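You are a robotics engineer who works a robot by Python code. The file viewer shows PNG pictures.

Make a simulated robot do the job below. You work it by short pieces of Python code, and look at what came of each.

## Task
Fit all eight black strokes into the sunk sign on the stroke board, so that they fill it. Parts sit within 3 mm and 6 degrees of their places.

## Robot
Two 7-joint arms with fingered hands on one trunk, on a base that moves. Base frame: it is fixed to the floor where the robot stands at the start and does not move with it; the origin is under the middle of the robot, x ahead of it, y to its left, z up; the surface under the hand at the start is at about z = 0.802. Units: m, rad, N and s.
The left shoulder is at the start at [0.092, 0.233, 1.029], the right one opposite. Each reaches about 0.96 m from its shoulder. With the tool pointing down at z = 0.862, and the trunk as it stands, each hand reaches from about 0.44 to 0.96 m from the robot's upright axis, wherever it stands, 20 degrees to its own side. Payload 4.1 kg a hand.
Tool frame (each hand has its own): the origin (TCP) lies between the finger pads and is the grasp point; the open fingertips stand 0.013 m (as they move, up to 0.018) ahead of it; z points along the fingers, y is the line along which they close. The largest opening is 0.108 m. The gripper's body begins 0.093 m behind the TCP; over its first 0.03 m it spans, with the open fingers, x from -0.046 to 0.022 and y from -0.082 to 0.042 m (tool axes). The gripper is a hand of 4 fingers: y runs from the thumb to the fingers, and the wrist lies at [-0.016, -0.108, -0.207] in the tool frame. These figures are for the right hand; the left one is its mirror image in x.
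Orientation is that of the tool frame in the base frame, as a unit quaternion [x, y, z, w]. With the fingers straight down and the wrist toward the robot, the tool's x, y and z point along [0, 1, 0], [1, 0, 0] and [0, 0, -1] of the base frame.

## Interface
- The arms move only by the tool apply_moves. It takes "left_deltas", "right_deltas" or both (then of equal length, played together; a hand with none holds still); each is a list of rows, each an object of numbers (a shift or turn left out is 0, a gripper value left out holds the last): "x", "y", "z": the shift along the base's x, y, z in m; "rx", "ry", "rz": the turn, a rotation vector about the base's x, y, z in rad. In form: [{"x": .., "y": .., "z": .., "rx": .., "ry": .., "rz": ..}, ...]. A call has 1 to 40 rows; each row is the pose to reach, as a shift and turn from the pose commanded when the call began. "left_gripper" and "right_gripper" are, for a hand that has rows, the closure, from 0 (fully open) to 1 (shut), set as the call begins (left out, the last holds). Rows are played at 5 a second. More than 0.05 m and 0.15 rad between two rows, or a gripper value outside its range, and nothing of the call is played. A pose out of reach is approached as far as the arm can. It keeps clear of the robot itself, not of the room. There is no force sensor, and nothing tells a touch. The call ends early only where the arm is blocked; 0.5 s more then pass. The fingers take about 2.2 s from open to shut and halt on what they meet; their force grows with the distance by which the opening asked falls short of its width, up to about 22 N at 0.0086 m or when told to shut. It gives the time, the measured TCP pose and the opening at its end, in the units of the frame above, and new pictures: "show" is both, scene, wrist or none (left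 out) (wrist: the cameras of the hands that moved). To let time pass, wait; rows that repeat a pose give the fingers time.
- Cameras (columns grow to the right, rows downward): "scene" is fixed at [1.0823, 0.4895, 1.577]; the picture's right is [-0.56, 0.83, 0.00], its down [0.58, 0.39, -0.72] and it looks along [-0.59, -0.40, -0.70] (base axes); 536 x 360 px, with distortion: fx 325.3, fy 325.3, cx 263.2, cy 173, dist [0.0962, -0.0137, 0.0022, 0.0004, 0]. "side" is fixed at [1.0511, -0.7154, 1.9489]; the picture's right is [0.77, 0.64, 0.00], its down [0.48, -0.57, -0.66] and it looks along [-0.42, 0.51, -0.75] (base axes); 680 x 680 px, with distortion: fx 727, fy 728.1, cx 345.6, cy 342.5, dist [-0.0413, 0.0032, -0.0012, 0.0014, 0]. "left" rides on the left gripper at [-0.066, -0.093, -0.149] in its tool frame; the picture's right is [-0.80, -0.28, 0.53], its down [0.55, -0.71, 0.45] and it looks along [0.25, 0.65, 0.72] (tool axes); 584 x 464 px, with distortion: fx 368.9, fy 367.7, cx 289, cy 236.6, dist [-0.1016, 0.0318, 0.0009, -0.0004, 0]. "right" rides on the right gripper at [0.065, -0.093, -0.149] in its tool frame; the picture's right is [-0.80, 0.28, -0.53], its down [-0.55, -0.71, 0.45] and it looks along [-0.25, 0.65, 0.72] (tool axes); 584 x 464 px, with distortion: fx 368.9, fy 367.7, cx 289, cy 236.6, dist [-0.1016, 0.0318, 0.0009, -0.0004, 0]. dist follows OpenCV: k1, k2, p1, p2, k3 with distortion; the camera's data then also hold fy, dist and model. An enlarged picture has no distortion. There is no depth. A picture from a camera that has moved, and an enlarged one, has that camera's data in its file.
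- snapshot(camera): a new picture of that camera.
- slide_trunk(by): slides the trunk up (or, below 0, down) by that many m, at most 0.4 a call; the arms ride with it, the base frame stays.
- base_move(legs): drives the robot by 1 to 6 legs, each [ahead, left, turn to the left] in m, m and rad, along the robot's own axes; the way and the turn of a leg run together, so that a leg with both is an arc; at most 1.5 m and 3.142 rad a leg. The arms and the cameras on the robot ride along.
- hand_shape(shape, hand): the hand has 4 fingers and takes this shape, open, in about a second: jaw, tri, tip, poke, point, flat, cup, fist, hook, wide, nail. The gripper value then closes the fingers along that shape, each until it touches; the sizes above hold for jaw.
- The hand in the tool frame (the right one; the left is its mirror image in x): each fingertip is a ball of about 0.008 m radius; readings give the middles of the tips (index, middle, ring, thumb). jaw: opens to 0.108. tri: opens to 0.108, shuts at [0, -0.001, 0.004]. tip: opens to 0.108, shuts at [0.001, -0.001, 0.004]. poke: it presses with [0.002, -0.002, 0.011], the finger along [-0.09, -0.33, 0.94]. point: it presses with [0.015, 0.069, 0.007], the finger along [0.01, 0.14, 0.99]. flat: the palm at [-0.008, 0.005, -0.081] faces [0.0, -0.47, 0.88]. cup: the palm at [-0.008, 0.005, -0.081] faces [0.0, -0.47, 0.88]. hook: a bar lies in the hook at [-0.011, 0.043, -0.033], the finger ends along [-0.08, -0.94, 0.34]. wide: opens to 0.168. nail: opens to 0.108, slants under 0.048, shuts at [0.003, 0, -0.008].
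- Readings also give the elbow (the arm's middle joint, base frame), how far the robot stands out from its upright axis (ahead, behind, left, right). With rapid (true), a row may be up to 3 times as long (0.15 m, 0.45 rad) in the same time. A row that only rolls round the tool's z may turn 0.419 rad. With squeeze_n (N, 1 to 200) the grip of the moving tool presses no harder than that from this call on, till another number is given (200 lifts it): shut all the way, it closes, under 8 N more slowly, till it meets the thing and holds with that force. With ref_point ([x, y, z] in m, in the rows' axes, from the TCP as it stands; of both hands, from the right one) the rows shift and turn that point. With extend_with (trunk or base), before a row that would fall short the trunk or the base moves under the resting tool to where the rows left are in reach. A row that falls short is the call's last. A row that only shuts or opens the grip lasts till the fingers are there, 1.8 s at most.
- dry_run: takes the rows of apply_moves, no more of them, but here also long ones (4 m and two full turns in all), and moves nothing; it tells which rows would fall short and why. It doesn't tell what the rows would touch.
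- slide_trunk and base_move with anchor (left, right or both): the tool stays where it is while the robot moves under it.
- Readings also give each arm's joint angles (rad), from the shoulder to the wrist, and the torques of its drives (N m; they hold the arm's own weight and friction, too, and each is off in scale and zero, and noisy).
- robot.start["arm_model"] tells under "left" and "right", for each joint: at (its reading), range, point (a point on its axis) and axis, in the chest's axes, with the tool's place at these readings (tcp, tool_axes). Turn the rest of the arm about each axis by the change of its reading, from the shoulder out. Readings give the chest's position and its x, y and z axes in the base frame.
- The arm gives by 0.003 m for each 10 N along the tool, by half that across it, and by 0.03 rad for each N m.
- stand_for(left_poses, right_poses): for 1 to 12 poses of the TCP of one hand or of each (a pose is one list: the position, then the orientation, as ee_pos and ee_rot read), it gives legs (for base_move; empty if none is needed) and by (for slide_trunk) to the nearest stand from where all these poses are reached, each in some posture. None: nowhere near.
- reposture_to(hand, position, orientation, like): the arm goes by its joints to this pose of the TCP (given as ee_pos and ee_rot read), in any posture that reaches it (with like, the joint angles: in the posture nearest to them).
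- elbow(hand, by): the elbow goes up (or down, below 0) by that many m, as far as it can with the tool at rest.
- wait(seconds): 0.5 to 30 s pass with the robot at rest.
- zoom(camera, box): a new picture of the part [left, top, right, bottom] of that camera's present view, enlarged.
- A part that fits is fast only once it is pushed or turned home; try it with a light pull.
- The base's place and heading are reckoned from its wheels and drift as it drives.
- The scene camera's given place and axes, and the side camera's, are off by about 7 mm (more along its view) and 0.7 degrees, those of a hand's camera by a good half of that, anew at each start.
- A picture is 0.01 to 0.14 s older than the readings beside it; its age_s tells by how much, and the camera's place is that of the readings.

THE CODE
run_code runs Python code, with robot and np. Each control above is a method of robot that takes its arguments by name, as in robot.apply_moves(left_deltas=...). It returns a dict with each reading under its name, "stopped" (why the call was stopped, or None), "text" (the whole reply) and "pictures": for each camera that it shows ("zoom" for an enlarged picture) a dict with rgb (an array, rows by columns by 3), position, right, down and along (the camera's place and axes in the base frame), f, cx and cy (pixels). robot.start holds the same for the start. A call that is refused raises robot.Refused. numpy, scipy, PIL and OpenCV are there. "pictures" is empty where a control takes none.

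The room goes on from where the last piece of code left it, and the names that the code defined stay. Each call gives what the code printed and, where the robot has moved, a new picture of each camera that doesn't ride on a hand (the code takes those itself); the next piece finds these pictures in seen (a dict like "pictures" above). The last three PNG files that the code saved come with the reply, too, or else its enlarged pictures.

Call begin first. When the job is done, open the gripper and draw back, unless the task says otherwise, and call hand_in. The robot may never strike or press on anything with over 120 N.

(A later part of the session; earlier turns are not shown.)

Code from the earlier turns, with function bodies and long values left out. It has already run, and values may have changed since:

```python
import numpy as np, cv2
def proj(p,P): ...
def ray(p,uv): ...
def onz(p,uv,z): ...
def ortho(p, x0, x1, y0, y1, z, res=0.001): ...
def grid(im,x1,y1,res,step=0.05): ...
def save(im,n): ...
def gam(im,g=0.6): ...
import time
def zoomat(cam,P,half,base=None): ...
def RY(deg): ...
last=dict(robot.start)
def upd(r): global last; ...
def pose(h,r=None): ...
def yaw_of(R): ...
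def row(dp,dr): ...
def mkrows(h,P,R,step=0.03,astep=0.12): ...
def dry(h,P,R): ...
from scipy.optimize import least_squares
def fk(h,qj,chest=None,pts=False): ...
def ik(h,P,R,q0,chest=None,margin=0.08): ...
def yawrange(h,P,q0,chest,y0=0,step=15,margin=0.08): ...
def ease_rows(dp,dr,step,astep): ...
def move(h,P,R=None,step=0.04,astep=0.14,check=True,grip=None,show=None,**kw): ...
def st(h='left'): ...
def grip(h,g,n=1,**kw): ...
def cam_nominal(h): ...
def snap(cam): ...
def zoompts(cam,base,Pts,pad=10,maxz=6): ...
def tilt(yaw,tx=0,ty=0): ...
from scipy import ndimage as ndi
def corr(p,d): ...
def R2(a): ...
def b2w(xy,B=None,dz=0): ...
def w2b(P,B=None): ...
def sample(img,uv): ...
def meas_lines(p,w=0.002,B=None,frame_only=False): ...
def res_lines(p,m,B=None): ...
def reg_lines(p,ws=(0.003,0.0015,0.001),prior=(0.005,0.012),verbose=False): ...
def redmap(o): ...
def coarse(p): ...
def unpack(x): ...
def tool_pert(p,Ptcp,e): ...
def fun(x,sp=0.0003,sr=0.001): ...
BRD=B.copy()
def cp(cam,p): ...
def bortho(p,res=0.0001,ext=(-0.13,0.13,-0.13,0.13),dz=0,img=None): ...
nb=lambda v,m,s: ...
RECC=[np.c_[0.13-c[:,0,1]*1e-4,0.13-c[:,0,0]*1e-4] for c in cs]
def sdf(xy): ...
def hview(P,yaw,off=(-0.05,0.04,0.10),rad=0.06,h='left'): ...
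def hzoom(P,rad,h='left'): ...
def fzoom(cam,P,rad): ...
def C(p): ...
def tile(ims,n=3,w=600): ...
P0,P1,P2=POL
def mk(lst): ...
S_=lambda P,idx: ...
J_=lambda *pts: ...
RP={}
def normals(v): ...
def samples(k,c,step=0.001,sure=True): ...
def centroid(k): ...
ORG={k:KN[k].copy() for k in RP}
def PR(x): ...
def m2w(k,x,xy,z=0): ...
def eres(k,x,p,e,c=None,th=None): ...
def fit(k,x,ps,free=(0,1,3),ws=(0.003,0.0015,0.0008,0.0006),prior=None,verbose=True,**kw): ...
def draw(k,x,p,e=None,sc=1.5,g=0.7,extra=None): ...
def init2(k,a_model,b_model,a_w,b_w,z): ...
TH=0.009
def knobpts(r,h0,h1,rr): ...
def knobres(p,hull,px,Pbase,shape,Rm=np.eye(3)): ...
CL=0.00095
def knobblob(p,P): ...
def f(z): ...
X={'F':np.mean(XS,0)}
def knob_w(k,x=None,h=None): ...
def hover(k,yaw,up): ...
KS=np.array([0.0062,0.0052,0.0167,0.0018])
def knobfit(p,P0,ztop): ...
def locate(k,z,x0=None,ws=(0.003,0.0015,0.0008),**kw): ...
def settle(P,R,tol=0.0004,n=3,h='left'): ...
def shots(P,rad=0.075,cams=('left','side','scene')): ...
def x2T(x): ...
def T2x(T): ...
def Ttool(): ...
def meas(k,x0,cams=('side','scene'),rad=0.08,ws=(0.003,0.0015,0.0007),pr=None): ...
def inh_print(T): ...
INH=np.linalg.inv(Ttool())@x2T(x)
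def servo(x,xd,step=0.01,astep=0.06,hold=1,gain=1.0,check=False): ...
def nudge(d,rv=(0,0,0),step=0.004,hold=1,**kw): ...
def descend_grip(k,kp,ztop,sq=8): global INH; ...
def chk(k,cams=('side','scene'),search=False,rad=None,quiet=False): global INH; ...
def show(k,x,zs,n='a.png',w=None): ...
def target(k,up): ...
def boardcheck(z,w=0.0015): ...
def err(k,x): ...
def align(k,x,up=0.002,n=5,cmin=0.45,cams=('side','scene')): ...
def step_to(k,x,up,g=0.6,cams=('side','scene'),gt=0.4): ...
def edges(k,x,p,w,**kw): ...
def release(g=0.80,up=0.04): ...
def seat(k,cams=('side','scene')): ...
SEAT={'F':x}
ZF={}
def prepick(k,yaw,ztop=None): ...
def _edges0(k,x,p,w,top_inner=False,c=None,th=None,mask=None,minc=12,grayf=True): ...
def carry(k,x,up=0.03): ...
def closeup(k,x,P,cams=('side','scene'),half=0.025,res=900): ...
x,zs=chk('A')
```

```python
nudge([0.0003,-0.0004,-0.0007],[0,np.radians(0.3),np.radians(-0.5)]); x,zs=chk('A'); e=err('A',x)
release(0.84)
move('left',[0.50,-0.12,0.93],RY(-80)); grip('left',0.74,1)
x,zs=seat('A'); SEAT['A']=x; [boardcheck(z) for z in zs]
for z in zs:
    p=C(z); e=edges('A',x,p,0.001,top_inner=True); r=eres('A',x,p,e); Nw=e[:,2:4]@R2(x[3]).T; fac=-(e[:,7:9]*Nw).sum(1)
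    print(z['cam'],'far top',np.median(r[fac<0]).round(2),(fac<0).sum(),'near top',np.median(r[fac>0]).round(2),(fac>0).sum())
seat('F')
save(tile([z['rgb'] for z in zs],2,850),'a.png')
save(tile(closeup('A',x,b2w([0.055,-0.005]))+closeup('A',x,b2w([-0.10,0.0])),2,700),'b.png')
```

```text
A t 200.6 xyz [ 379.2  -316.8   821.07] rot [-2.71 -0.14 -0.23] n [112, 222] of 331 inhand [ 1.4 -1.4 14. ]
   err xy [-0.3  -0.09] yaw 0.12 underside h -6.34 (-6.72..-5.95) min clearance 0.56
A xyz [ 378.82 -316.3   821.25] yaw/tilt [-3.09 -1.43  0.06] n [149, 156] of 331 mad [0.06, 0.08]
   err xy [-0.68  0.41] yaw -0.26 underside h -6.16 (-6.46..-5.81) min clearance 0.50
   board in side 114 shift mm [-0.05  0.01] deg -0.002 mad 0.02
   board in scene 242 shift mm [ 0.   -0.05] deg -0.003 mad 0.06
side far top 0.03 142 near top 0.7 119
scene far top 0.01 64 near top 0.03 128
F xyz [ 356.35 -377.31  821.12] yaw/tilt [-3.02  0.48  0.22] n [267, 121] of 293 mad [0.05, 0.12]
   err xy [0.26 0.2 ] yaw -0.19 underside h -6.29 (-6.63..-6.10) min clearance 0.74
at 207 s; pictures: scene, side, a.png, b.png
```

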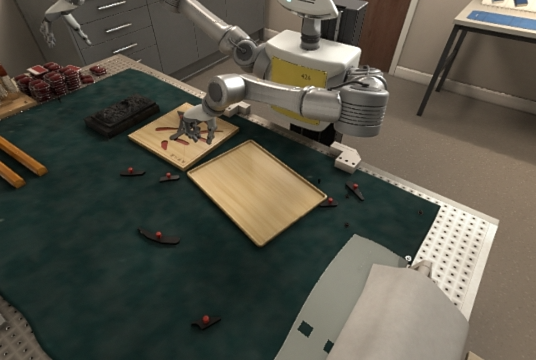

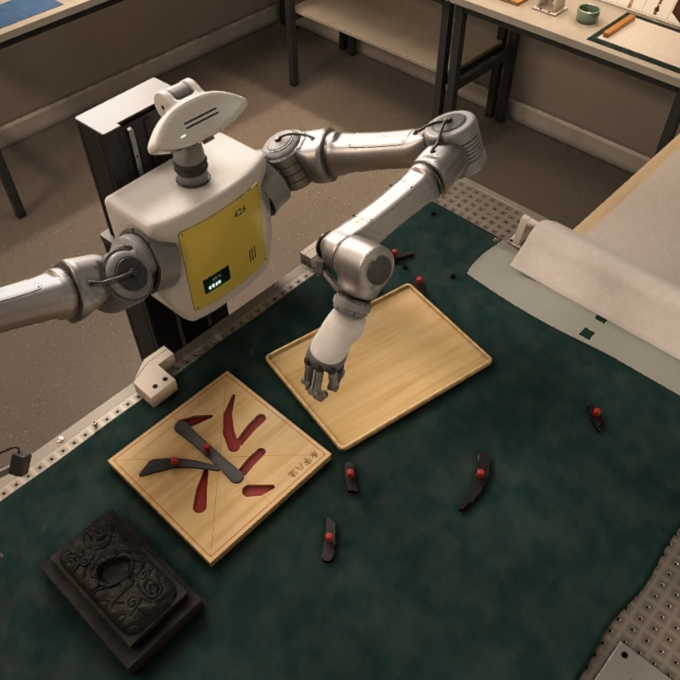

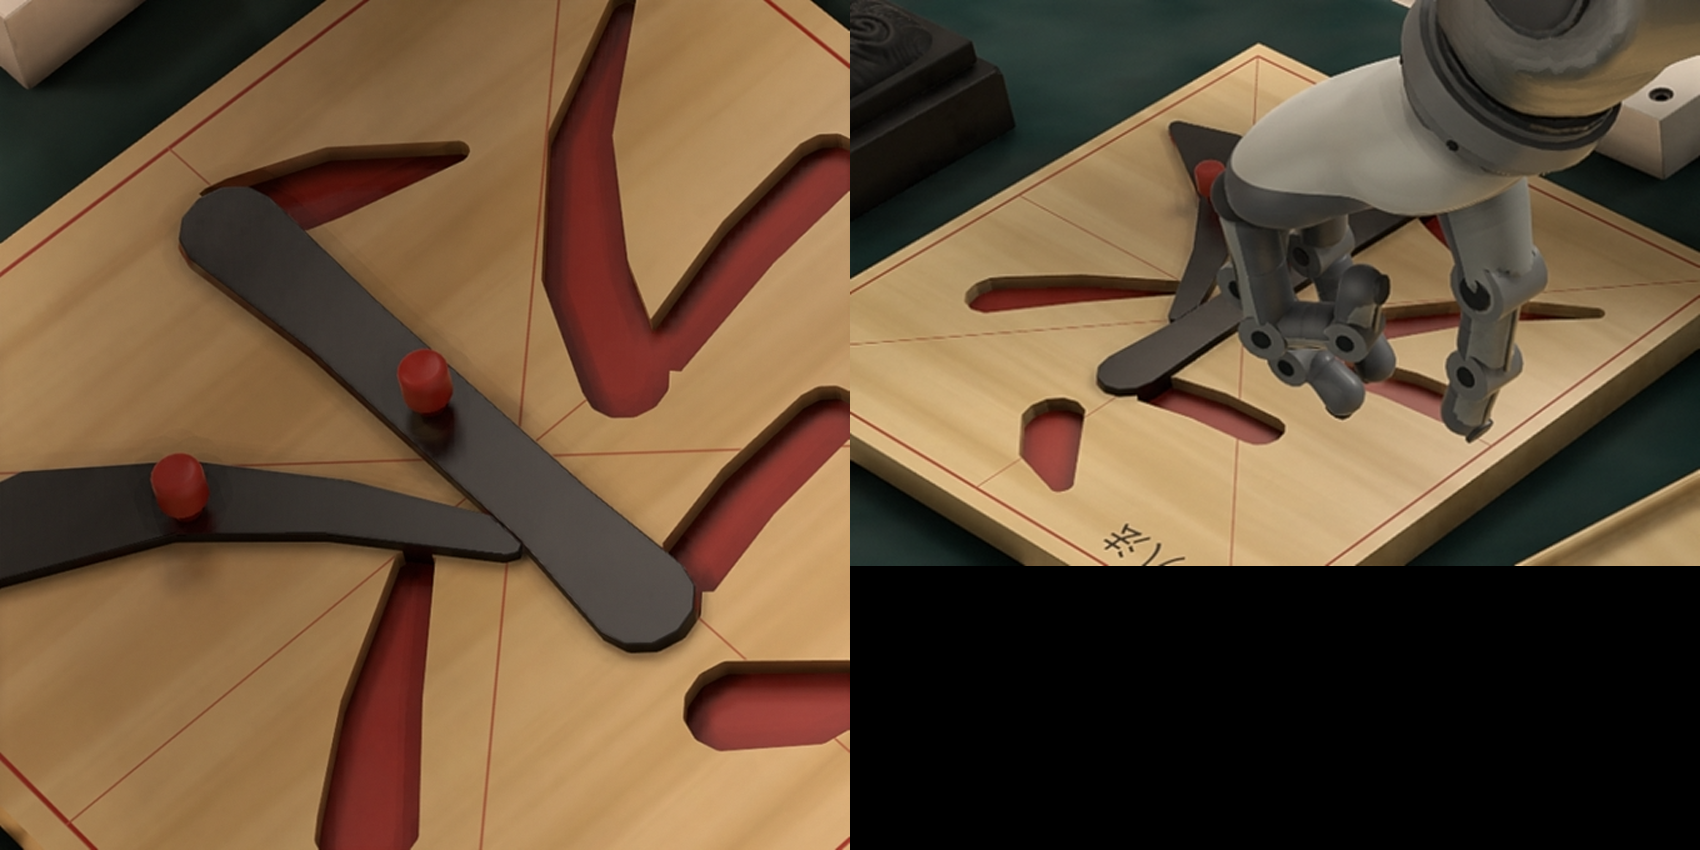

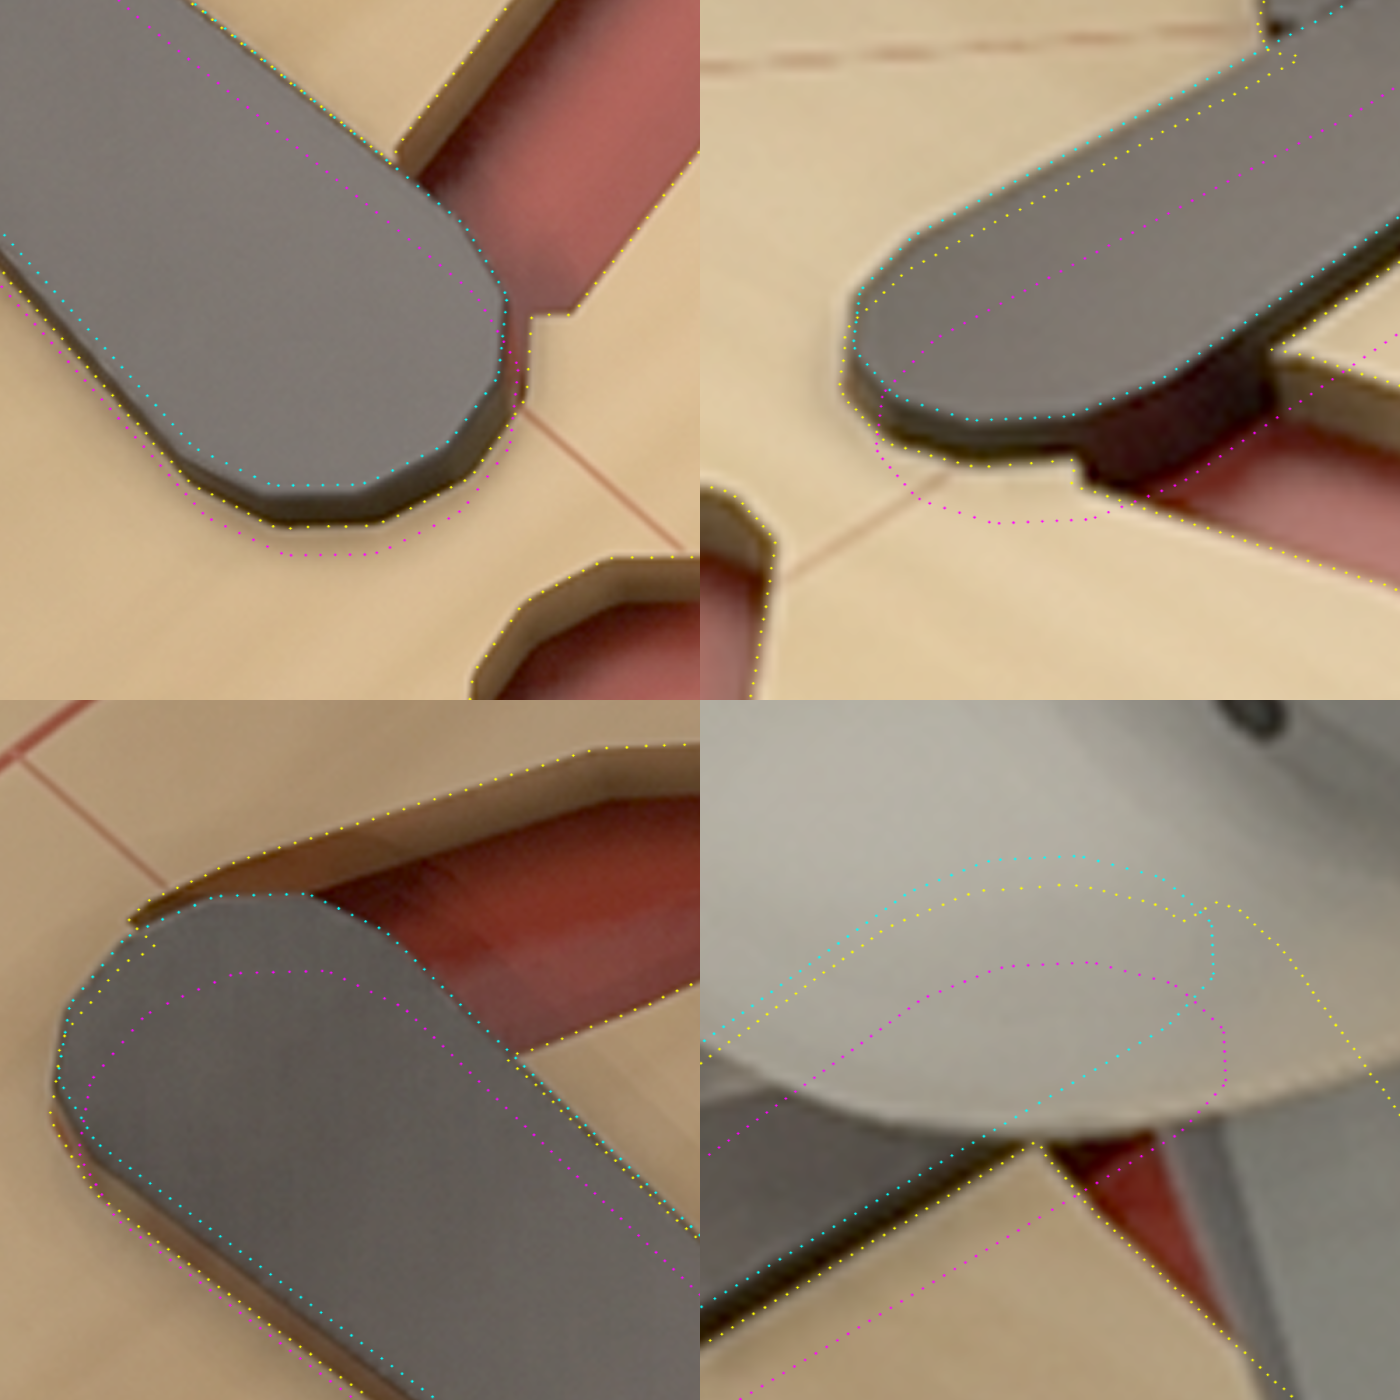

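```python
CLS={'side':0.00065,'scene':0.0009,'left':0.00065,'right':0.00065}; CL=0.0007
def C(p):
    q=cp(p['cam'],p); q['cl']=CLS[p['cam']]; return q
def eres(k,x,p,e,c=None,th=None):
    c=p.get('cl',CL) if c is None else c; th=TH if th is None else th
    Rm=PR(x); o=(p['position']-x[:3])@Rm; d=e[:,7:10]@Rm
    t=(e[:,4]*th-o[2])/d[:,2]; xy=o[:2]+d[:,:2]*t[:,None]+ORG[k]
    return (((xy-e[:,:2])*e[:,2:4]).sum(1)+c)*1000
move('left',[0.62,0.0,0.93],RY(-30))
for k in 'AF': SEAT[k],_=seat(k)
def relocate(k,cams=('side','scene')):
    rad=max(0.05,np.linalg.norm(RP[k][0]-ORG[k],axis=1).max()+0.01); zs=shots(X[k][:3],rad,cams)
    kp,e=knobfit(C(zs[0]),knob_w(k),X[k][2]); d=kp-knob_w(k)[:2]; print('knob moved',(d*1000).round(1),'res %.2f'%e)
    y=X[k].copy(); y[:2]+=d
    X[k],E=fit(k,y,[C(z) for z in zs],ws=(0.002,0.001,0.0007),top_inner=True,minc=7); return zs
relocate('D')
z,kp,e=prepick('D',30)
save(draw('D',X['D'],C(z),extra=knobpts(*KS)[::5]+np.r_[kp,0.811]),'b.png')
```

```text
A xyz [ 378.71 -316.55  820.99] yaw/tilt [-3.05 -1.19 -0.02] n [249, 299] of 331 mad [0.06, 0.02]
   err xy [-0.78  0.15] yaw -0.23 underside h -6.42 (-6.76..-6.03) min clearance 0.12
F xyz [ 356.44 -377.13  821.  ] yaw/tilt [-3.03 -0.8  -0.86] n [256, 140] of 293 mad [0.1, 0.1]
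   err xy [0.35 0.38] yaw -0.21 underside h -6.41 (-6.78..-5.99) min clearance 0.31
knob moved [-0.2  0.3] res 0.15
D xyz [ 611.45 -185.6   811.  ] yaw/tilt [38.31  0.    0.  ] n [67, 154] of 127 mad [0.23, 0.14]
left [ 0.6107 -0.1874  0.8536] yaw 29.84 tilt(0.27,0.24) w 0.0262 q [ 1.96  0.14 -1.63  1.5   1.41 -1.58  2.26] elb [0.436, 0.1051, 1.1426] chest [0.0046, -0.0033, 1.0101] t 214.3
knob [ 609.9 -184.8] expected [ 611.5 -185.6  822.5] res 0.17
at 214 s; pictures: scene, side, b.png
```

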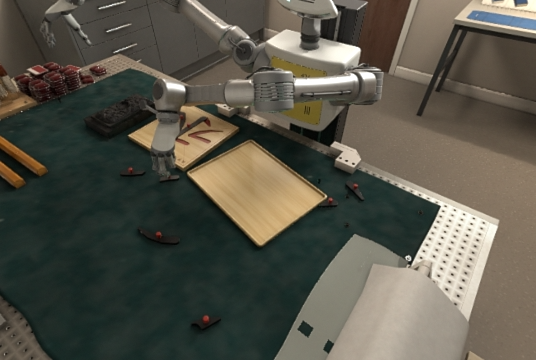

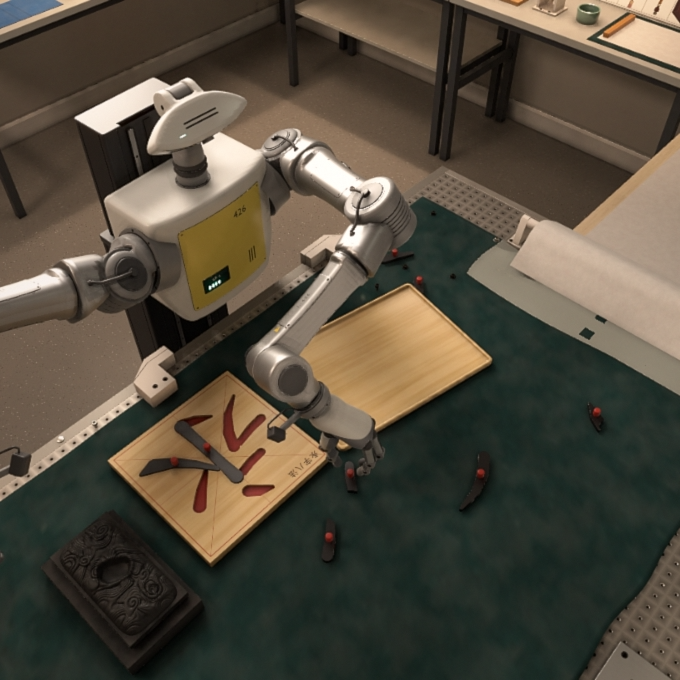

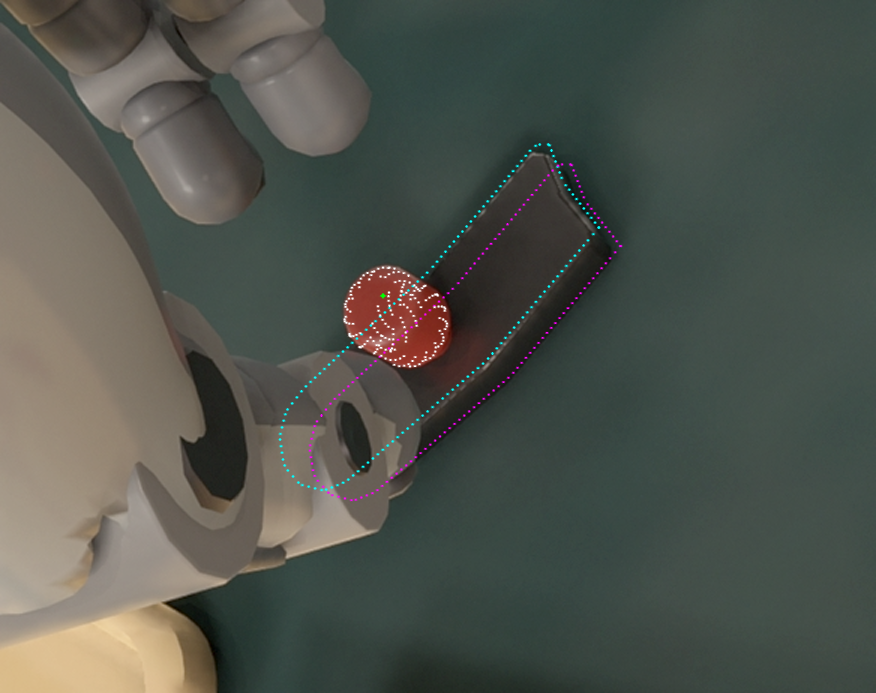

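```python
def mortho(k,x,p,c,half=0.014,res=0.00005,g=0.55):
    n=int(2*half/res); a=np.linspace(half,-half,n); Xg,Yg=np.meshgrid(c[0]+a,c[1]+a,indexing='ij')
    im=sample(gam(p['rgb'],g),proj(p,m2w(k,x,np.stack([Xg,Yg],-1))))
    def dots(xy,col):
        for q in xy:
            u=((c[1]+half-q[1])/res,(c[0]+half-q[0])/res)
            if 0<u[0]<n and 0<u[1]<n: cv2.circle(im,(int(u[0]*16),int(u[1]*16)),16,col,-1,cv2.LINE_AA,4)
    dots(samples(k,CL,0.0007,False)[0],(0,255,255))
    for k2 in {'D':'A','B':'A','F':'A','E':'C','H':'F'}.get(k,''): dots(samples(k2,CL,0.0007,False)[0],(255,0,255))
    for c_ in RECC: dots(c_[::7],(255,255,0))
    return im
out=[]
for k,c in (('D',(0.054,0.008)),('E',(0.002,0.046)),('H',(0.004,-0.036)),('B',(-0.105,0.004))):
    X[k],E=fit(k,X[k],[C(q) for q in ZF[k]],free=(0,1,2,3),ws=(0.0015,0.001,0.0006),top_inner=True,minc=7)
    for q in ZF[k]: out.append(mortho(k,X[k],C(q),c,half=0.018,res=0.000075))
save(tile(out[0::2]+out[1::2],4,480),'a.png')
```

```text
D xyz [ 611.26 -185.65  810.78] yaw/tilt [38.3  0.   0. ] n [99, 124] of 127 mad [0.21, 0.12]
E xyz [ 662.82 -303.61  810.85] yaw/tilt [-154.1    0.     0. ] n [136, 129] of 155 mad [0.12, 0.21]
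H xyz [310.47 337.85 811.16] yaw/tilt [-74.68   0.     0.  ] n [160, 112] of 178 mad [0.13, 0.24]
B xyz [887.75 221.78 810.51] yaw/tilt [79.78  0.    0.  ] n [108, 94] of 112 mad [0.14, 0.2]
at 214 s; pictures: a.png
```

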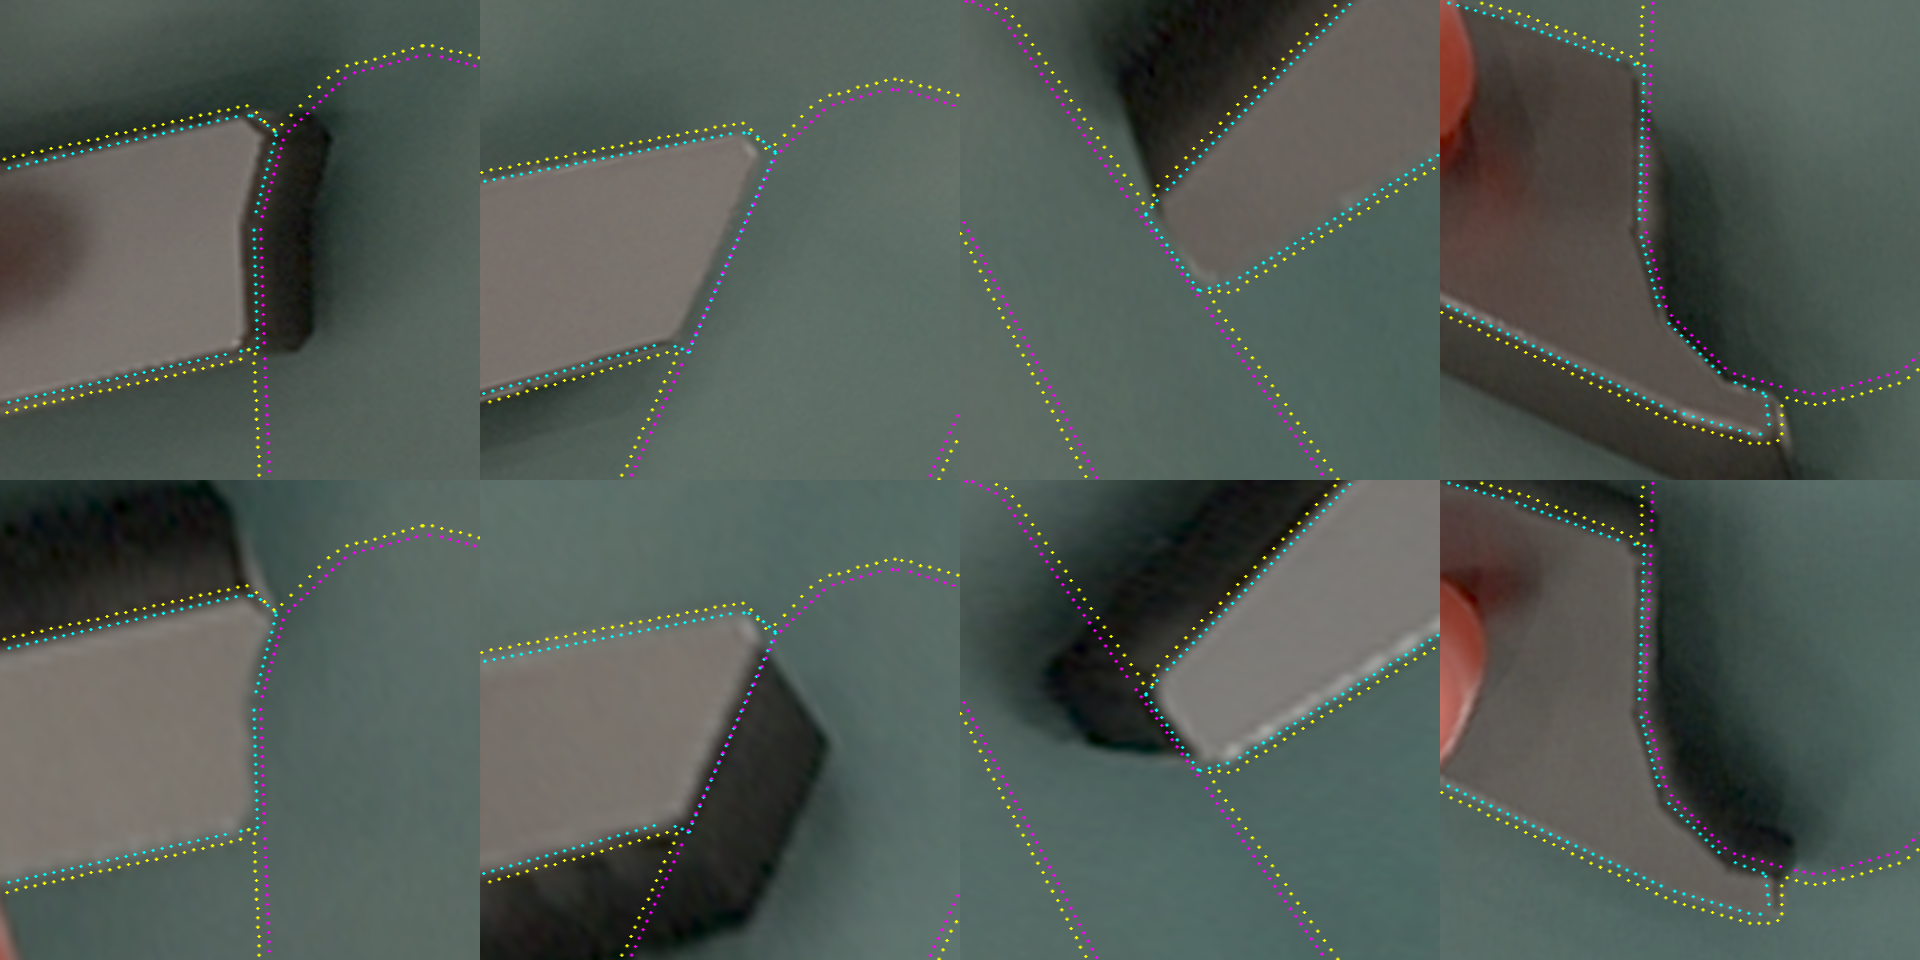

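```python
T_=lambda *pts:[(np.array(p),1) for p in pts]
RP['E']=mk(S_(P0,range(6,17))+T_((-6.7,48.85))+J_((8.6,41.95),(10.7,43.9)))
RP['D']=mk(S_(P1,[22,23,27,28,29,30,31,32,33,34,35])+T_((45.3,6.6),(55.4,6.8))+J_((62.3,4.9),(64,7.1)))
RP['H']=mk(S_(P1,[0,1,2,3,4,5])+T_((6.5,-31.3))+J_((-0.5,-36.3))+S_(P1,[79,80,82,83,84,85,86]))
RP['B']=mk(S_(P1,[44,45,46,47,48,49,50,51,52,53])+J_(P1[54],(-116.3,-3.4))+T_((-115.1,0.4),(-110.4,5.1),(-104,6.9),(-91.6,6.4)))
def pick(k,kp,lift=0.05):
    kp=0.7*kp+0.3*knob_w(k)[:2]
    X[k][:2]+=kp-knob_w(k)[:2]
    descend_grip(k,kp,X[k][2]); nudge([0,0,lift],step=0.01,hold=1)
X['D'][2]=0.811
pick('D',kp)
x0=T2x(Ttool()@INH); x0[3]+=np.radians(4)
servo(x0,target('D',0.03),step=0.03,astep=0.1,check=True); st()
x,zs=chk('D',search=True); err('D',x)
zs.append(hzoom(x[:3],0.05)); show('D',x,zs)
```

```text
at grip [ 0.5365 -0.1466 -0.694 ]
0.0017 [[-0.0101, 0.0115, 0.0051], [0.0099, 0.0038, 0.0025], [0.0266, -0.0053, -0.0709], [-0.0013, -0.0091, 0.002]]
left [ 0.4539 -0.2795  0.8724] yaw -15.27 tilt(0.07,-0.09) w 0.0024 q [ 2.03  0.14 -1.52  1.86  1.21 -1.36  1.98] elb [0.4228, 0.0931, 1.1696] chest [0.0029, -0.0025, 1.0084] t 224.1
D t 224.1 xyz [ 456.94 -282.51  858.18] rot [-9.73  0.05  6.68] n [84, 96] of 145 inhand [-2.1  3.7 14.2]
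   err xy [ 1.01 -3.43] yaw -6.91 underside h 30.77 (29.74..31.98) min clearance -2.19
at 224 s; pictures: scene, side, a.png
```

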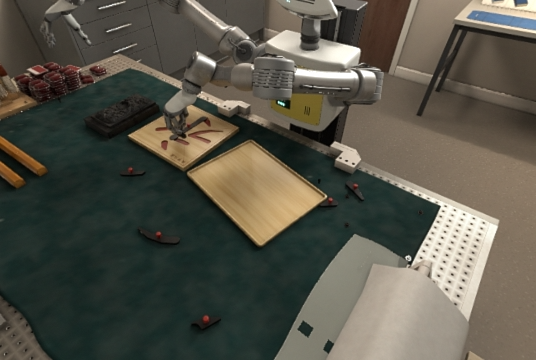

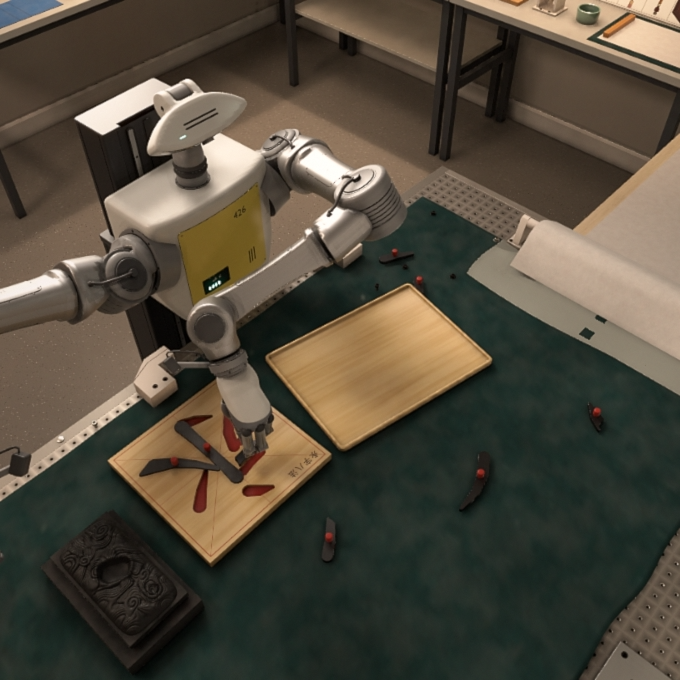

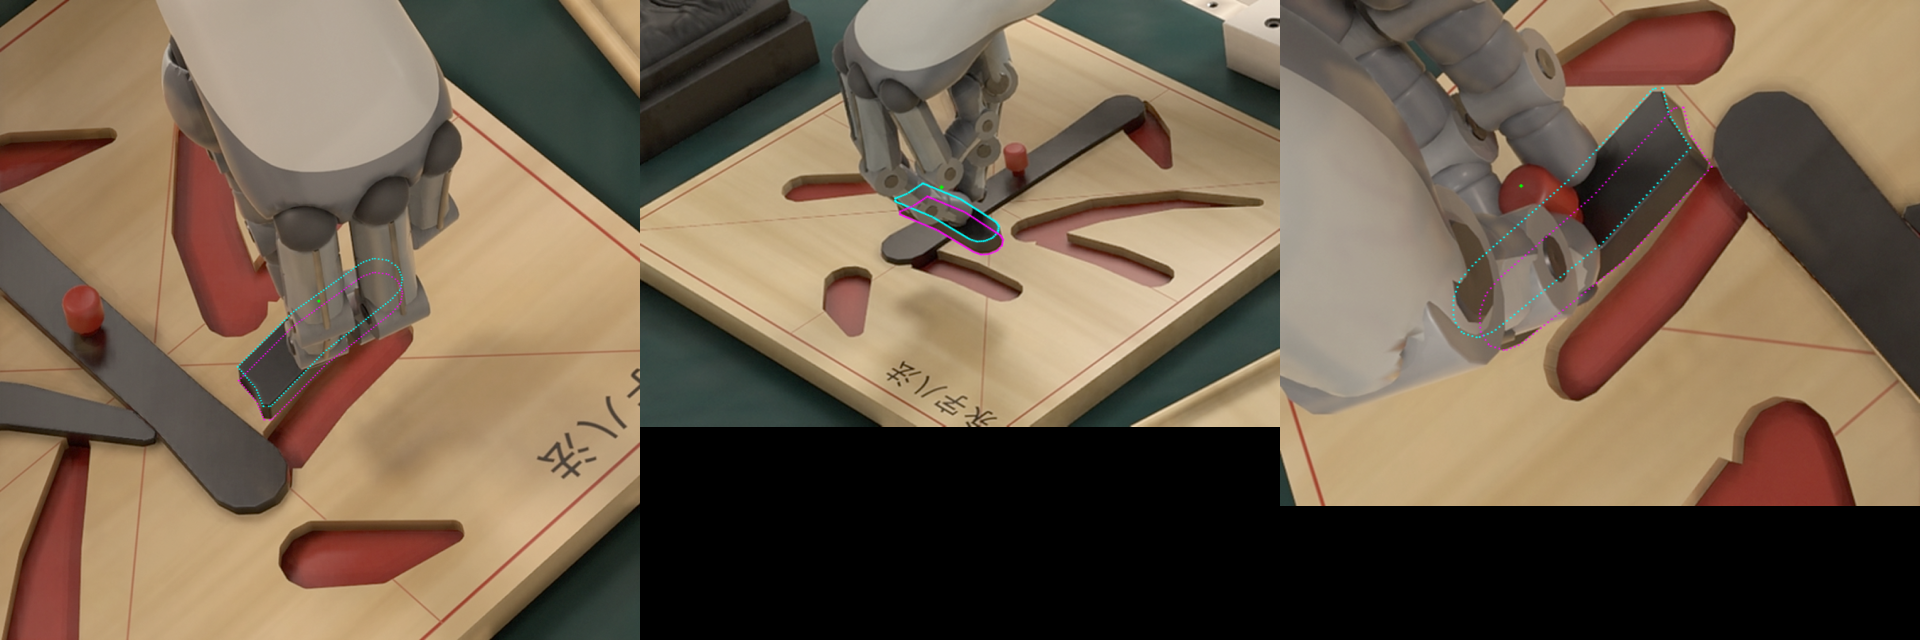

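```python
RS=[];RN=[]
for c_ in RECC:
    sm=ndi.gaussian_filter1d(c_,4,axis=0,mode='wrap'); t1=np.roll(sm,-10,0)-sm; t0=sm-np.roll(sm,10,0)
    t1/=np.linalg.norm(t1,axis=1,keepdims=True); t0/=np.linalg.norm(t0,axis=1,keepdims=True)
    t=t0+t1; t/=np.linalg.norm(t,axis=1,keepdims=True); n=np.c_[t[:,1],-t[:,0]]
    n*=np.sign(sdf(sm-0.0005*n)-sdf(sm+0.0005*n))[:,None]
    ok=((t0*t1).sum(1)>0.985); idx=np.where(ok)[0][::14]; RS.append(sm[idx]+0.00008*n[idx]); RN.append(n[idx])
RS=np.vstack(RS); RN=np.vstack(RN)
def meas_rim(p,w):
    ok=np.ones(len(RS),bool)
    for k in SEAT:
        cv_=(RP[k][0]*1e4).astype(np.float32).reshape(-1,1,2)
        ok&=np.array([cv2.pointPolygonTest(cv_,(float(a*1e4),float(b*1e4)),True) for a,b in RS])<-40
    Ps,Ns=RS[ok],RN[ok]; Ts=np.c_[-Ns[:,1],Ns[:,0]]; ds=np.arange(-w-0.0008,w+0.00081,0.0001); al=np.linspace(-0.0004,0.0004,3)
    XY=Ps[:,None,None,:]+al[None,:,None,None]*Ts[:,None,None,:]+ds[None,None,:,None]*Ns[:,None,None,:]
    uv=proj(p,b2w(XY)); H,W=p['rgb'].shape[:2]; ins=((uv[...,0]>1)&(uv[...,0]<W-2)&(uv[...,1]>1)&(uv[...,1]<H-2)).all((1,2))
    v=sample(p['rgb'].astype(np.float32),uv).mean(1); g=ndi.gaussian_filter1d(v[...,1],2,axis=1,order=1)*5; out=[]
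    for i in np.where(ins)[0]:
        j=8+np.argmax(g[i,8:-8])
        if j<=8 or j>=len(ds)-9 or g[i,j]<15: continue
        co=v[i,j+8]; ci=v[i,j-8]
        if not(co[1]>70 and 1.1<co[0]/co[1]<1.5 and co[1]/max(co[2],1)>1.3 and ci[0]>1.35*ci[2]+4): continue
        a,b,c=g[i,j-1:j+2]; off=ds[j]+np.clip(0.5*(a-c)/(a-2*b+c-1e-9),-1,1)*1e-4
        out.append([*Ps[i],*Ns[i],*proj(p,b2w(Ps[i]+off*Ns[i]))])
    return np.array(out).reshape(-1,6)
def res_rim(p,m): return ((w2b(onz(p,m[:,4:6],BRD[2]))-m[:,:2])*m[:,2:4]).sum(1)*1000 if len(m) else np.zeros(0)
def reg_hand(z,verbose=False):
    p=C(z); d=np.zeros(6)
    for w in(0.003,0.0015,0.0007):
        q=corr(p,d); m=meas_lines(q,max(w,0.001)); mr=meas_rim(q,w)
        def f(d):
            q=corr(p,d); r=np.r_[res_lines(q,m) if len(m) else [],res_rim(q,mr)]/0.15; fs=max(1.5,w*1500)
            return np.r_[np.sign(r)*fs*np.sqrt(np.log1p((r/fs)**2)),3*d[:3]/0.0012,3*d[3:]/0.0025]
        d=least_squares(f,d,x_scale=1e-3).x
    q=corr(p,d); r=np.r_[res_lines(q,m) if len(m) else [],res_rim(q,mr)]
    q['nreg']=int((np.abs(r)<0.25).sum())
    if verbose: print('   hand reg',len(m),len(mr),q['nreg'],'mad %.2f'%np.median(np.abs(r)),(d[:3]*1000).round(1),np.degrees(d[3:]).round(2))
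    return q
_C=C
def C(p): return p['reg'] if 'reg' in p else _C(p)
def chk(k,cams=('side','scene'),search=False,rad=None):
    global INH
    x0=T2x(Ttool()@INH); rad=rad or max(0.055,np.linalg.norm(RP[k][0]-ORG[k],axis=1).max()*0.95)
    zs=shots(x0[:3],rad,cams)
    for z in zs:
        if z['cam']=='left' and np.abs(w2b(x0[:3])).max()<0.13: z['reg']=reg_hand(z,True)
    pp=[C(z) for z in zs]; best=None
    for dy in((0,-5,5,-10,10,-16,16) if search else (0,)):
        y=x0.copy(); y[3]+=np.radians(dy)
        x,E=fit(k,y,pp,free=range(6),ws=(0.004,0.0025,0.0015,0.0007) if search else (0.003,0.0015,0.0007,0.0005),top_inner=True,prior=[.003,.003,.003,.1,.05,.05],verbose=False)
        n=[int((np.abs(eres(k,x,p,e))<0.3).sum()) for p,e in zip(pp,E)]
        if best is None or sum(n)>sum(best[0]): best=(n,x)
    n,x=best; INH=np.linalg.inv(Ttool())@x2T(x)
    print(k,'t',last['time_s'],'xyz',(x[:3]*1000).round(2),'rot',np.degrees(x[3:]).round(2),'n',n,'of',len(samples(k,CL)[0]),'inhand',(INH[:3,3]*1000).round(1))
    return x,zs
C3=('side','scene','left')
x,zs=chk('D',C3); err('D',x)
x,zs,e=step_to('D',x,0.014,g=1,gt=1,cams=C3)
x,zs,e=step_to('D',x,0.005,g=0.8,gt=0.7,cams=C3)
show('D',x,zs); print(last['left_fingertips']); st()
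```

```text
hand reg 42 149 187 mad 0.03 [ 0.2 -0.3 -0.6] [ 0.02 -0.02 -0.05]
D t 224.1 xyz [ 456.97 -282.47  858.25] rot [-10.09   0.43   7.28] n [81, 95, 102] of 145 inhand [-2.   3.7 14.2]
   err xy [ 1.04 -3.38] yaw -7.26 underside h 30.84 (29.63..32.16) min clearance -2.35
   hand reg 24 121 141 mad 0.03 [-0.8 -0.2  0.6] [ 0.02 -0.02  0.02]
D t 226.2 xyz [ 458.6  -278.17  838.29] rot [-1.65  1.15 -0.74] n [41, 49, 109] of 145 inhand [-2.   4.1 15.1]
   err xy [2.68 0.92] yaw 1.18 underside h 10.88 (10.24..11.53) min clearance -2.77
   hand reg 22 117 136 mad 0.03 [ 0.1 -0.5  0.4] [0.01 0.01 0.04]
D t 227.5 xyz [ 455.2  -280.24  833.55] rot [-0.44  2.73  0.16] n [34, 54, 92] of 145 inhand [-1.3  2.5 15. ]
   err xy [-0.73 -1.15] yaw 2.39 underside h 6.14 (4.67..7.69) min clearance -0.89
[[-0.0086, 0.0115, 0.0038], [0.0099, 0.0034, 0.0037], [0.0266, -0.0053, -0.0709], [-0.0013, -0.0091, 0.002]]
left [ 0.4512 -0.2785  0.8482] yaw -9.02 tilt(6.79,-0.37) w 0.0024 q [ 2.05  0.07 -1.59  1.89  1.13 -1.45  2.2 ] elb [0.4122, 0.0688, 1.1657] chest [0.0028, -0.0026, 1.0087] t 227.5
at 228 s; pictures: scene, side, a.png
```

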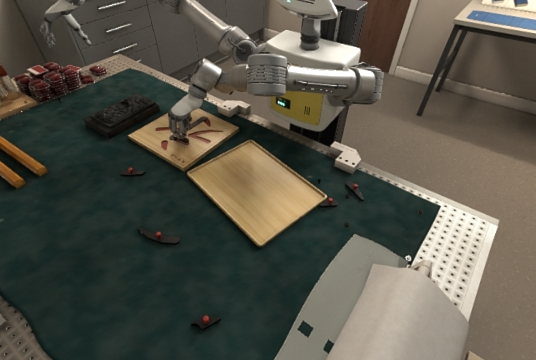

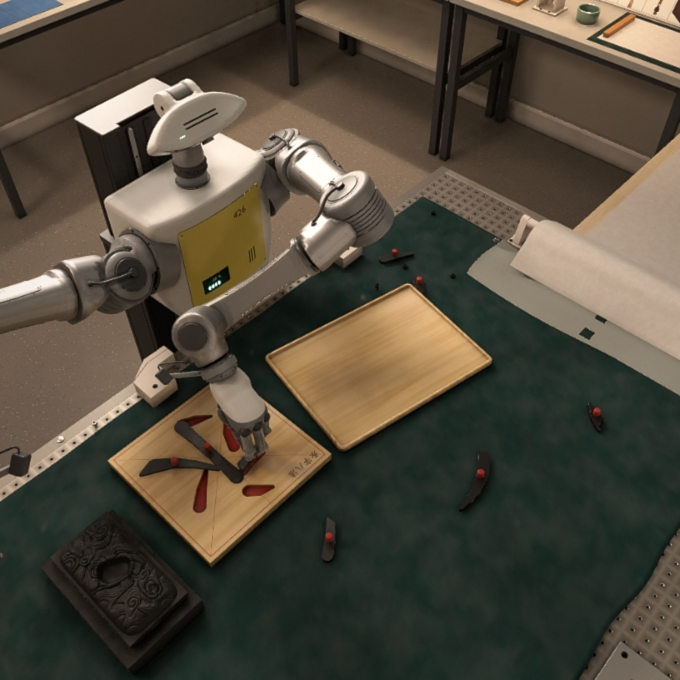

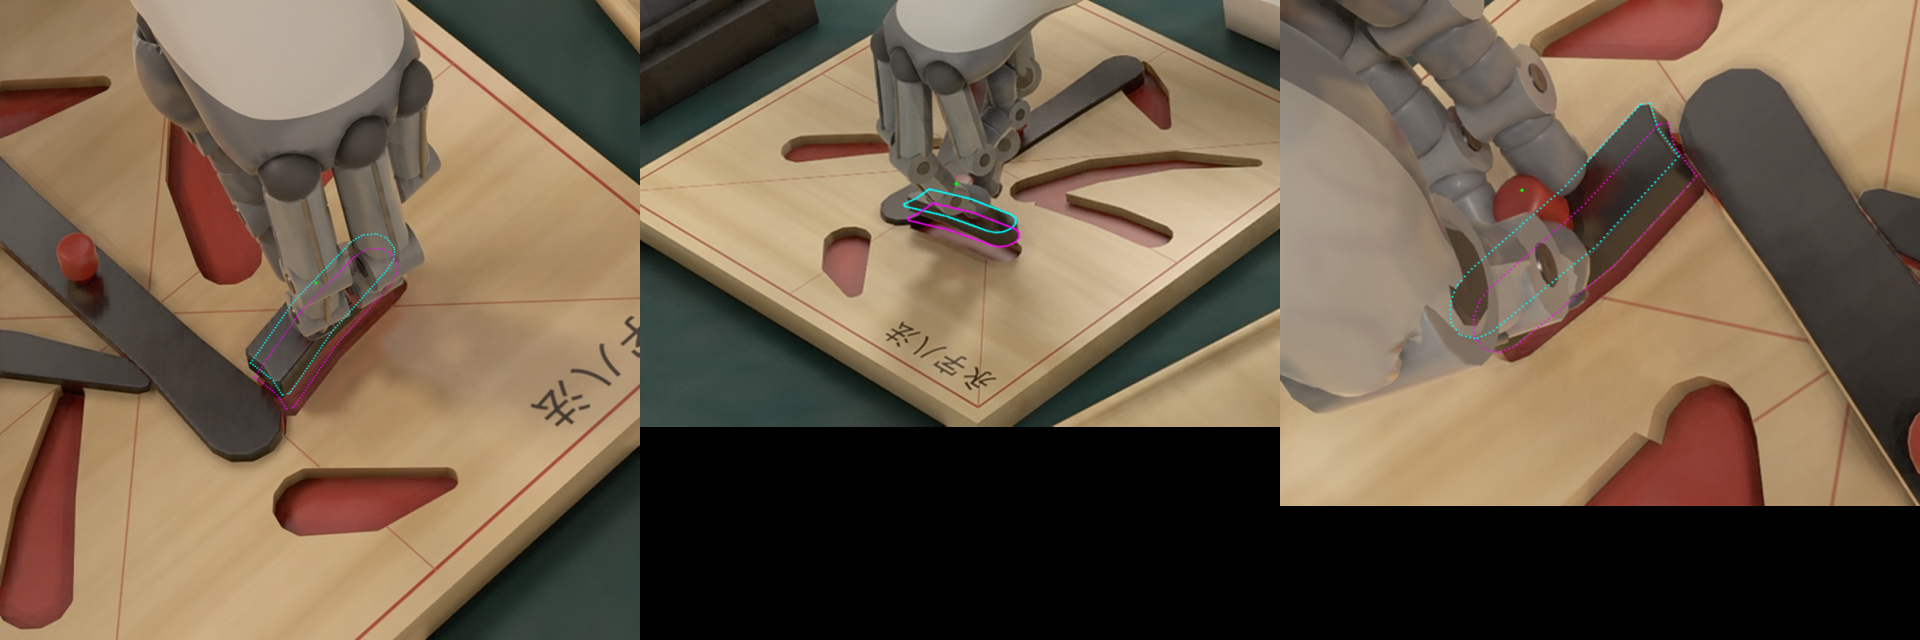

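```python
def camT(p):
    T=np.eye(4); T[:3,:3]=np.stack([p['right'],p['down'],p['along']],1); T[:3,3]=p['position']; return T
def score(k,x,pp):
    n=[]
    for p in pp:
        e=edges(k,x,p,0.0006,top_inner=True); n.append(float(np.exp(-0.5*(eres(k,x,p,e)/0.2)**2).sum()) if len(e) else 0.)
    return n
def chk(k,cams=('side','scene','left'),search=False,rad=None,zs=None):
    global INH
    Tt=Ttool(); x0=T2x(Tt@INH); rad=rad or max(0.055,np.linalg.norm(RP[k][0]-ORG[k],axis=1).max()*0.95)
    over=np.abs(w2b(x0[:3])).max()<0.135
    if zs is None: zs=shots(x0[:3],rad,[c for c in cams if over or c!='left'])
    rv=np.array([0,0,1.])
    for z in zs:
        if z['cam']=='left':
            z.pop('reg',None); z['reg']=reg_hand(z); Tt=camT(z['reg'])@np.linalg.inv(camT(_C(z)))@Tt; x0=T2x(Tt@INH)
            rv=z['reg']['position']-x0[:3]; rv/=np.linalg.norm(rv)
    pp=[C(z) for z in zs]; res=[]
    starts=[(0,0,(0.0012,0.0007,0.0005)),(0,0,(0.003,0.0015,0.0007,0.0005)),(0.002,0,(0.0015,0.0008,0.0005)),(-0.002,0,(0.0015,0.0008,0.0005))]
    if search: starts+=[(a,dy,(0.004,0.0025,0.0015,0.0007,0.0005)) for dy in(0,-5,5,-10,10) for a in(-0.002,0.002)]
    for a,dy,ws in starts:
        y=x0.copy(); y[3]+=np.radians(dy); y[:3]+=a*rv
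        x,E=fit(k,y,pp,free=range(6),ws=ws,top_inner=True,prior=[.003,.003,.003,.1,.05,.05],verbose=False)
        res.append((score(k,x,pp),x))
    n,x=max(res,key=lambda r:np.sum(np.sqrt(r[0]))); INH=np.linalg.inv(Tt)@x2T(x)
    print(k,'t',last['time_s'],'xyz',(x[:3]*1000).round(2),'rot',np.degrees(x[3:]).round(2),'n',np.round(n).astype(int),'of',len(samples(k,CL)[0]),'inhand',(INH[:3,3]*1000).round(1),[int(sum(r[0])) for r in res][:4],[p['nreg'] for p in pp if 'nreg' in p])
    return x,zs
def step_to(k,x,up,g=0.6,cams=('side','scene','left'),gt=0.4,bias=(0,0)):
    t=target(k,up); t[:2]+=np.array(bias)/1000; xd=x.copy(); xd[:2]+=max(g,0.8)*(t[:2]-x[:2]); xd[2]=t[2]; xd[3]+=g*((t[3]-x[3]+np.pi)%(2*np.pi)-np.pi); xd[4:]*=(1-gt)
    servo(x,xd,step=0.004); x,zs=chk(k,cams); return x,zs,err(k,x)
t=time.time(); x,zs=chk('D',zs=zs,search=True); err('D',x); print(time.time()-t)
save(tile(closeup('D',x,x[:3],cams=C3,half=0.04,res=640),3,640),'a.png')
```

```text
D t 227.5 xyz [ 453.93 -279.72  835.29] rot [-4.2  -0.78 -0.02] n [81 84 68] of 145 inhand [-0.6  0.8 13.1] [167, 162, 135, 129] [136]
   err xy [-1.99 -0.63] yaw -1.38 underside h 7.88 (7.44..8.31) min clearance -1.88
17.895099639892578
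at 228 s; pictures: a.png
```

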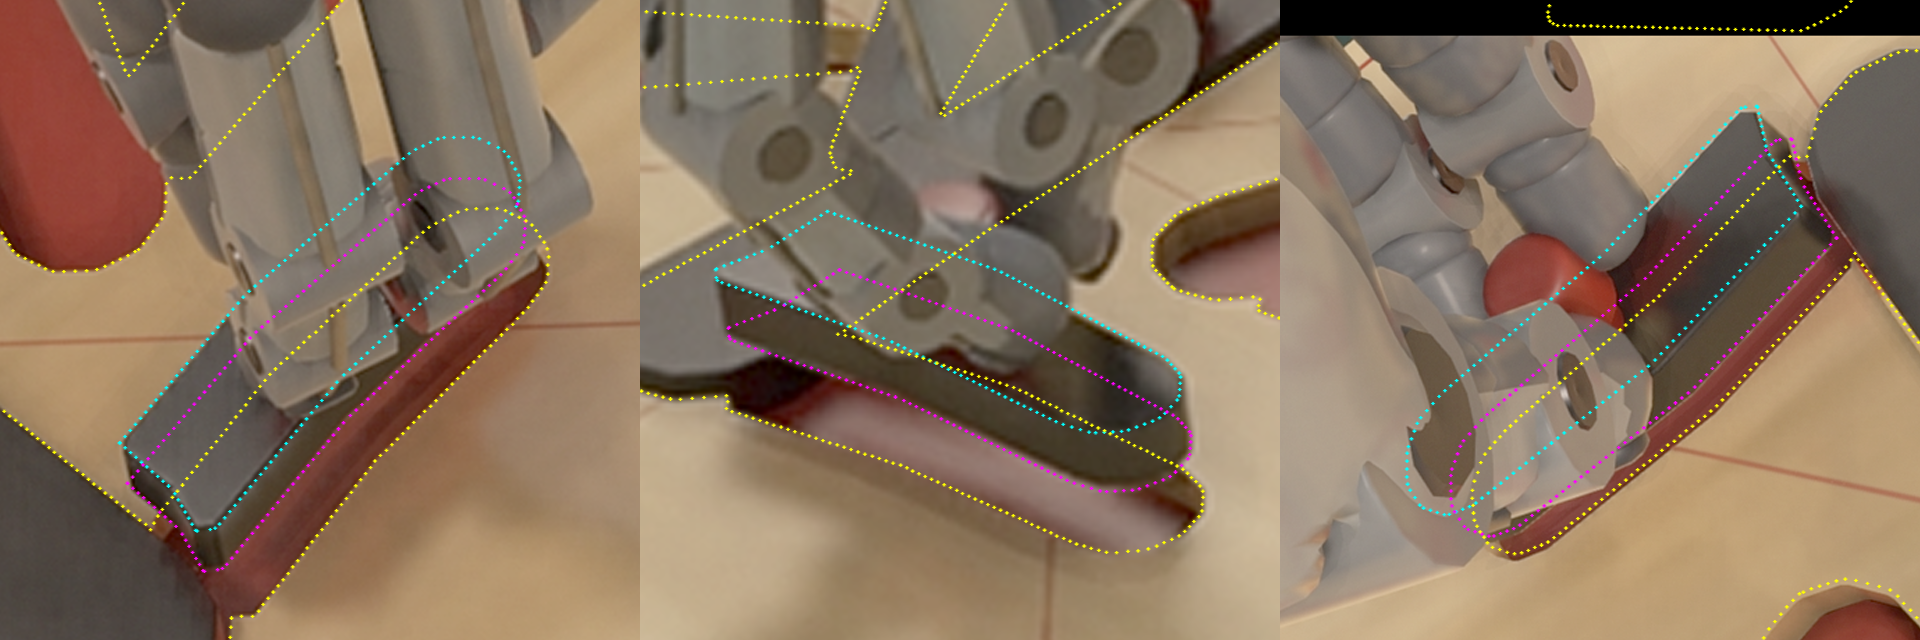

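```python
def cu(k,x,half=0.04,P=None,n='a.png'): save(tile(closeup(k,x,x[:3] if P is None else P,cams=C3,half=half,res=640),3,640),n)
x,zs,e=step_to('D',x,0.004,g=0.9,gt=0.6)
for i in range(3):
    if e[0]>0.3: break
    x,zs,e=step_to('D',x,0.0035,g=0.7)
if e[0]>0.2:
    x,zs,e=step_to('D',x,0.0005)
    x,zs,e=step_to('D',x,-0.002)
cu('D',x)
```

```text
D t 228.6 xyz [ 455.91 -279.48  830.88] rot [-2.9  -0.71  0.01] n [85 93 71] of 145 inhand [-1.3  0.5 13. ] [249, 246, 240, 124] [131]
   err xy [-0.01 -0.4 ] yaw -0.07 underside h 3.47 (3.07..3.86) min clearance 0.21
D t 229.5 xyz [ 456.27 -279.21  830.83] rot [-2.85  0.   -0.59] n [76 89 71] of 145 inhand [-1.1  0.4 13.6] [235, 236, 102, 235] [134]
   err xy [ 0.34 -0.12] yaw -0.02 underside h 3.42 (3.32..3.54) min clearance 0.25
D t 230.4 xyz [ 456.4  -279.24  830.79] rot [-2.8  -0.02 -0.7 ] n [81 89 69] of 145 inhand [-1.1  0.4 13.7] [238, 238, 126, 131] [132]
   err xy [ 0.47 -0.16] yaw 0.03 underside h 3.38 (3.26..3.54) min clearance 0.10
D t 231.3 xyz [ 455.11 -279.14  830.68] rot [-2.94 -0.26  0.4 ] n [87 88 73] of 145 inhand [-1.5  2.2 14.3] [95, 247, 93, 238] [136]
   err xy [-0.82 -0.05] yaw -0.11 underside h 3.27 (3.10..3.44) min clearance -0.21
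at 231 s; pictures: scene, side, a.png
```

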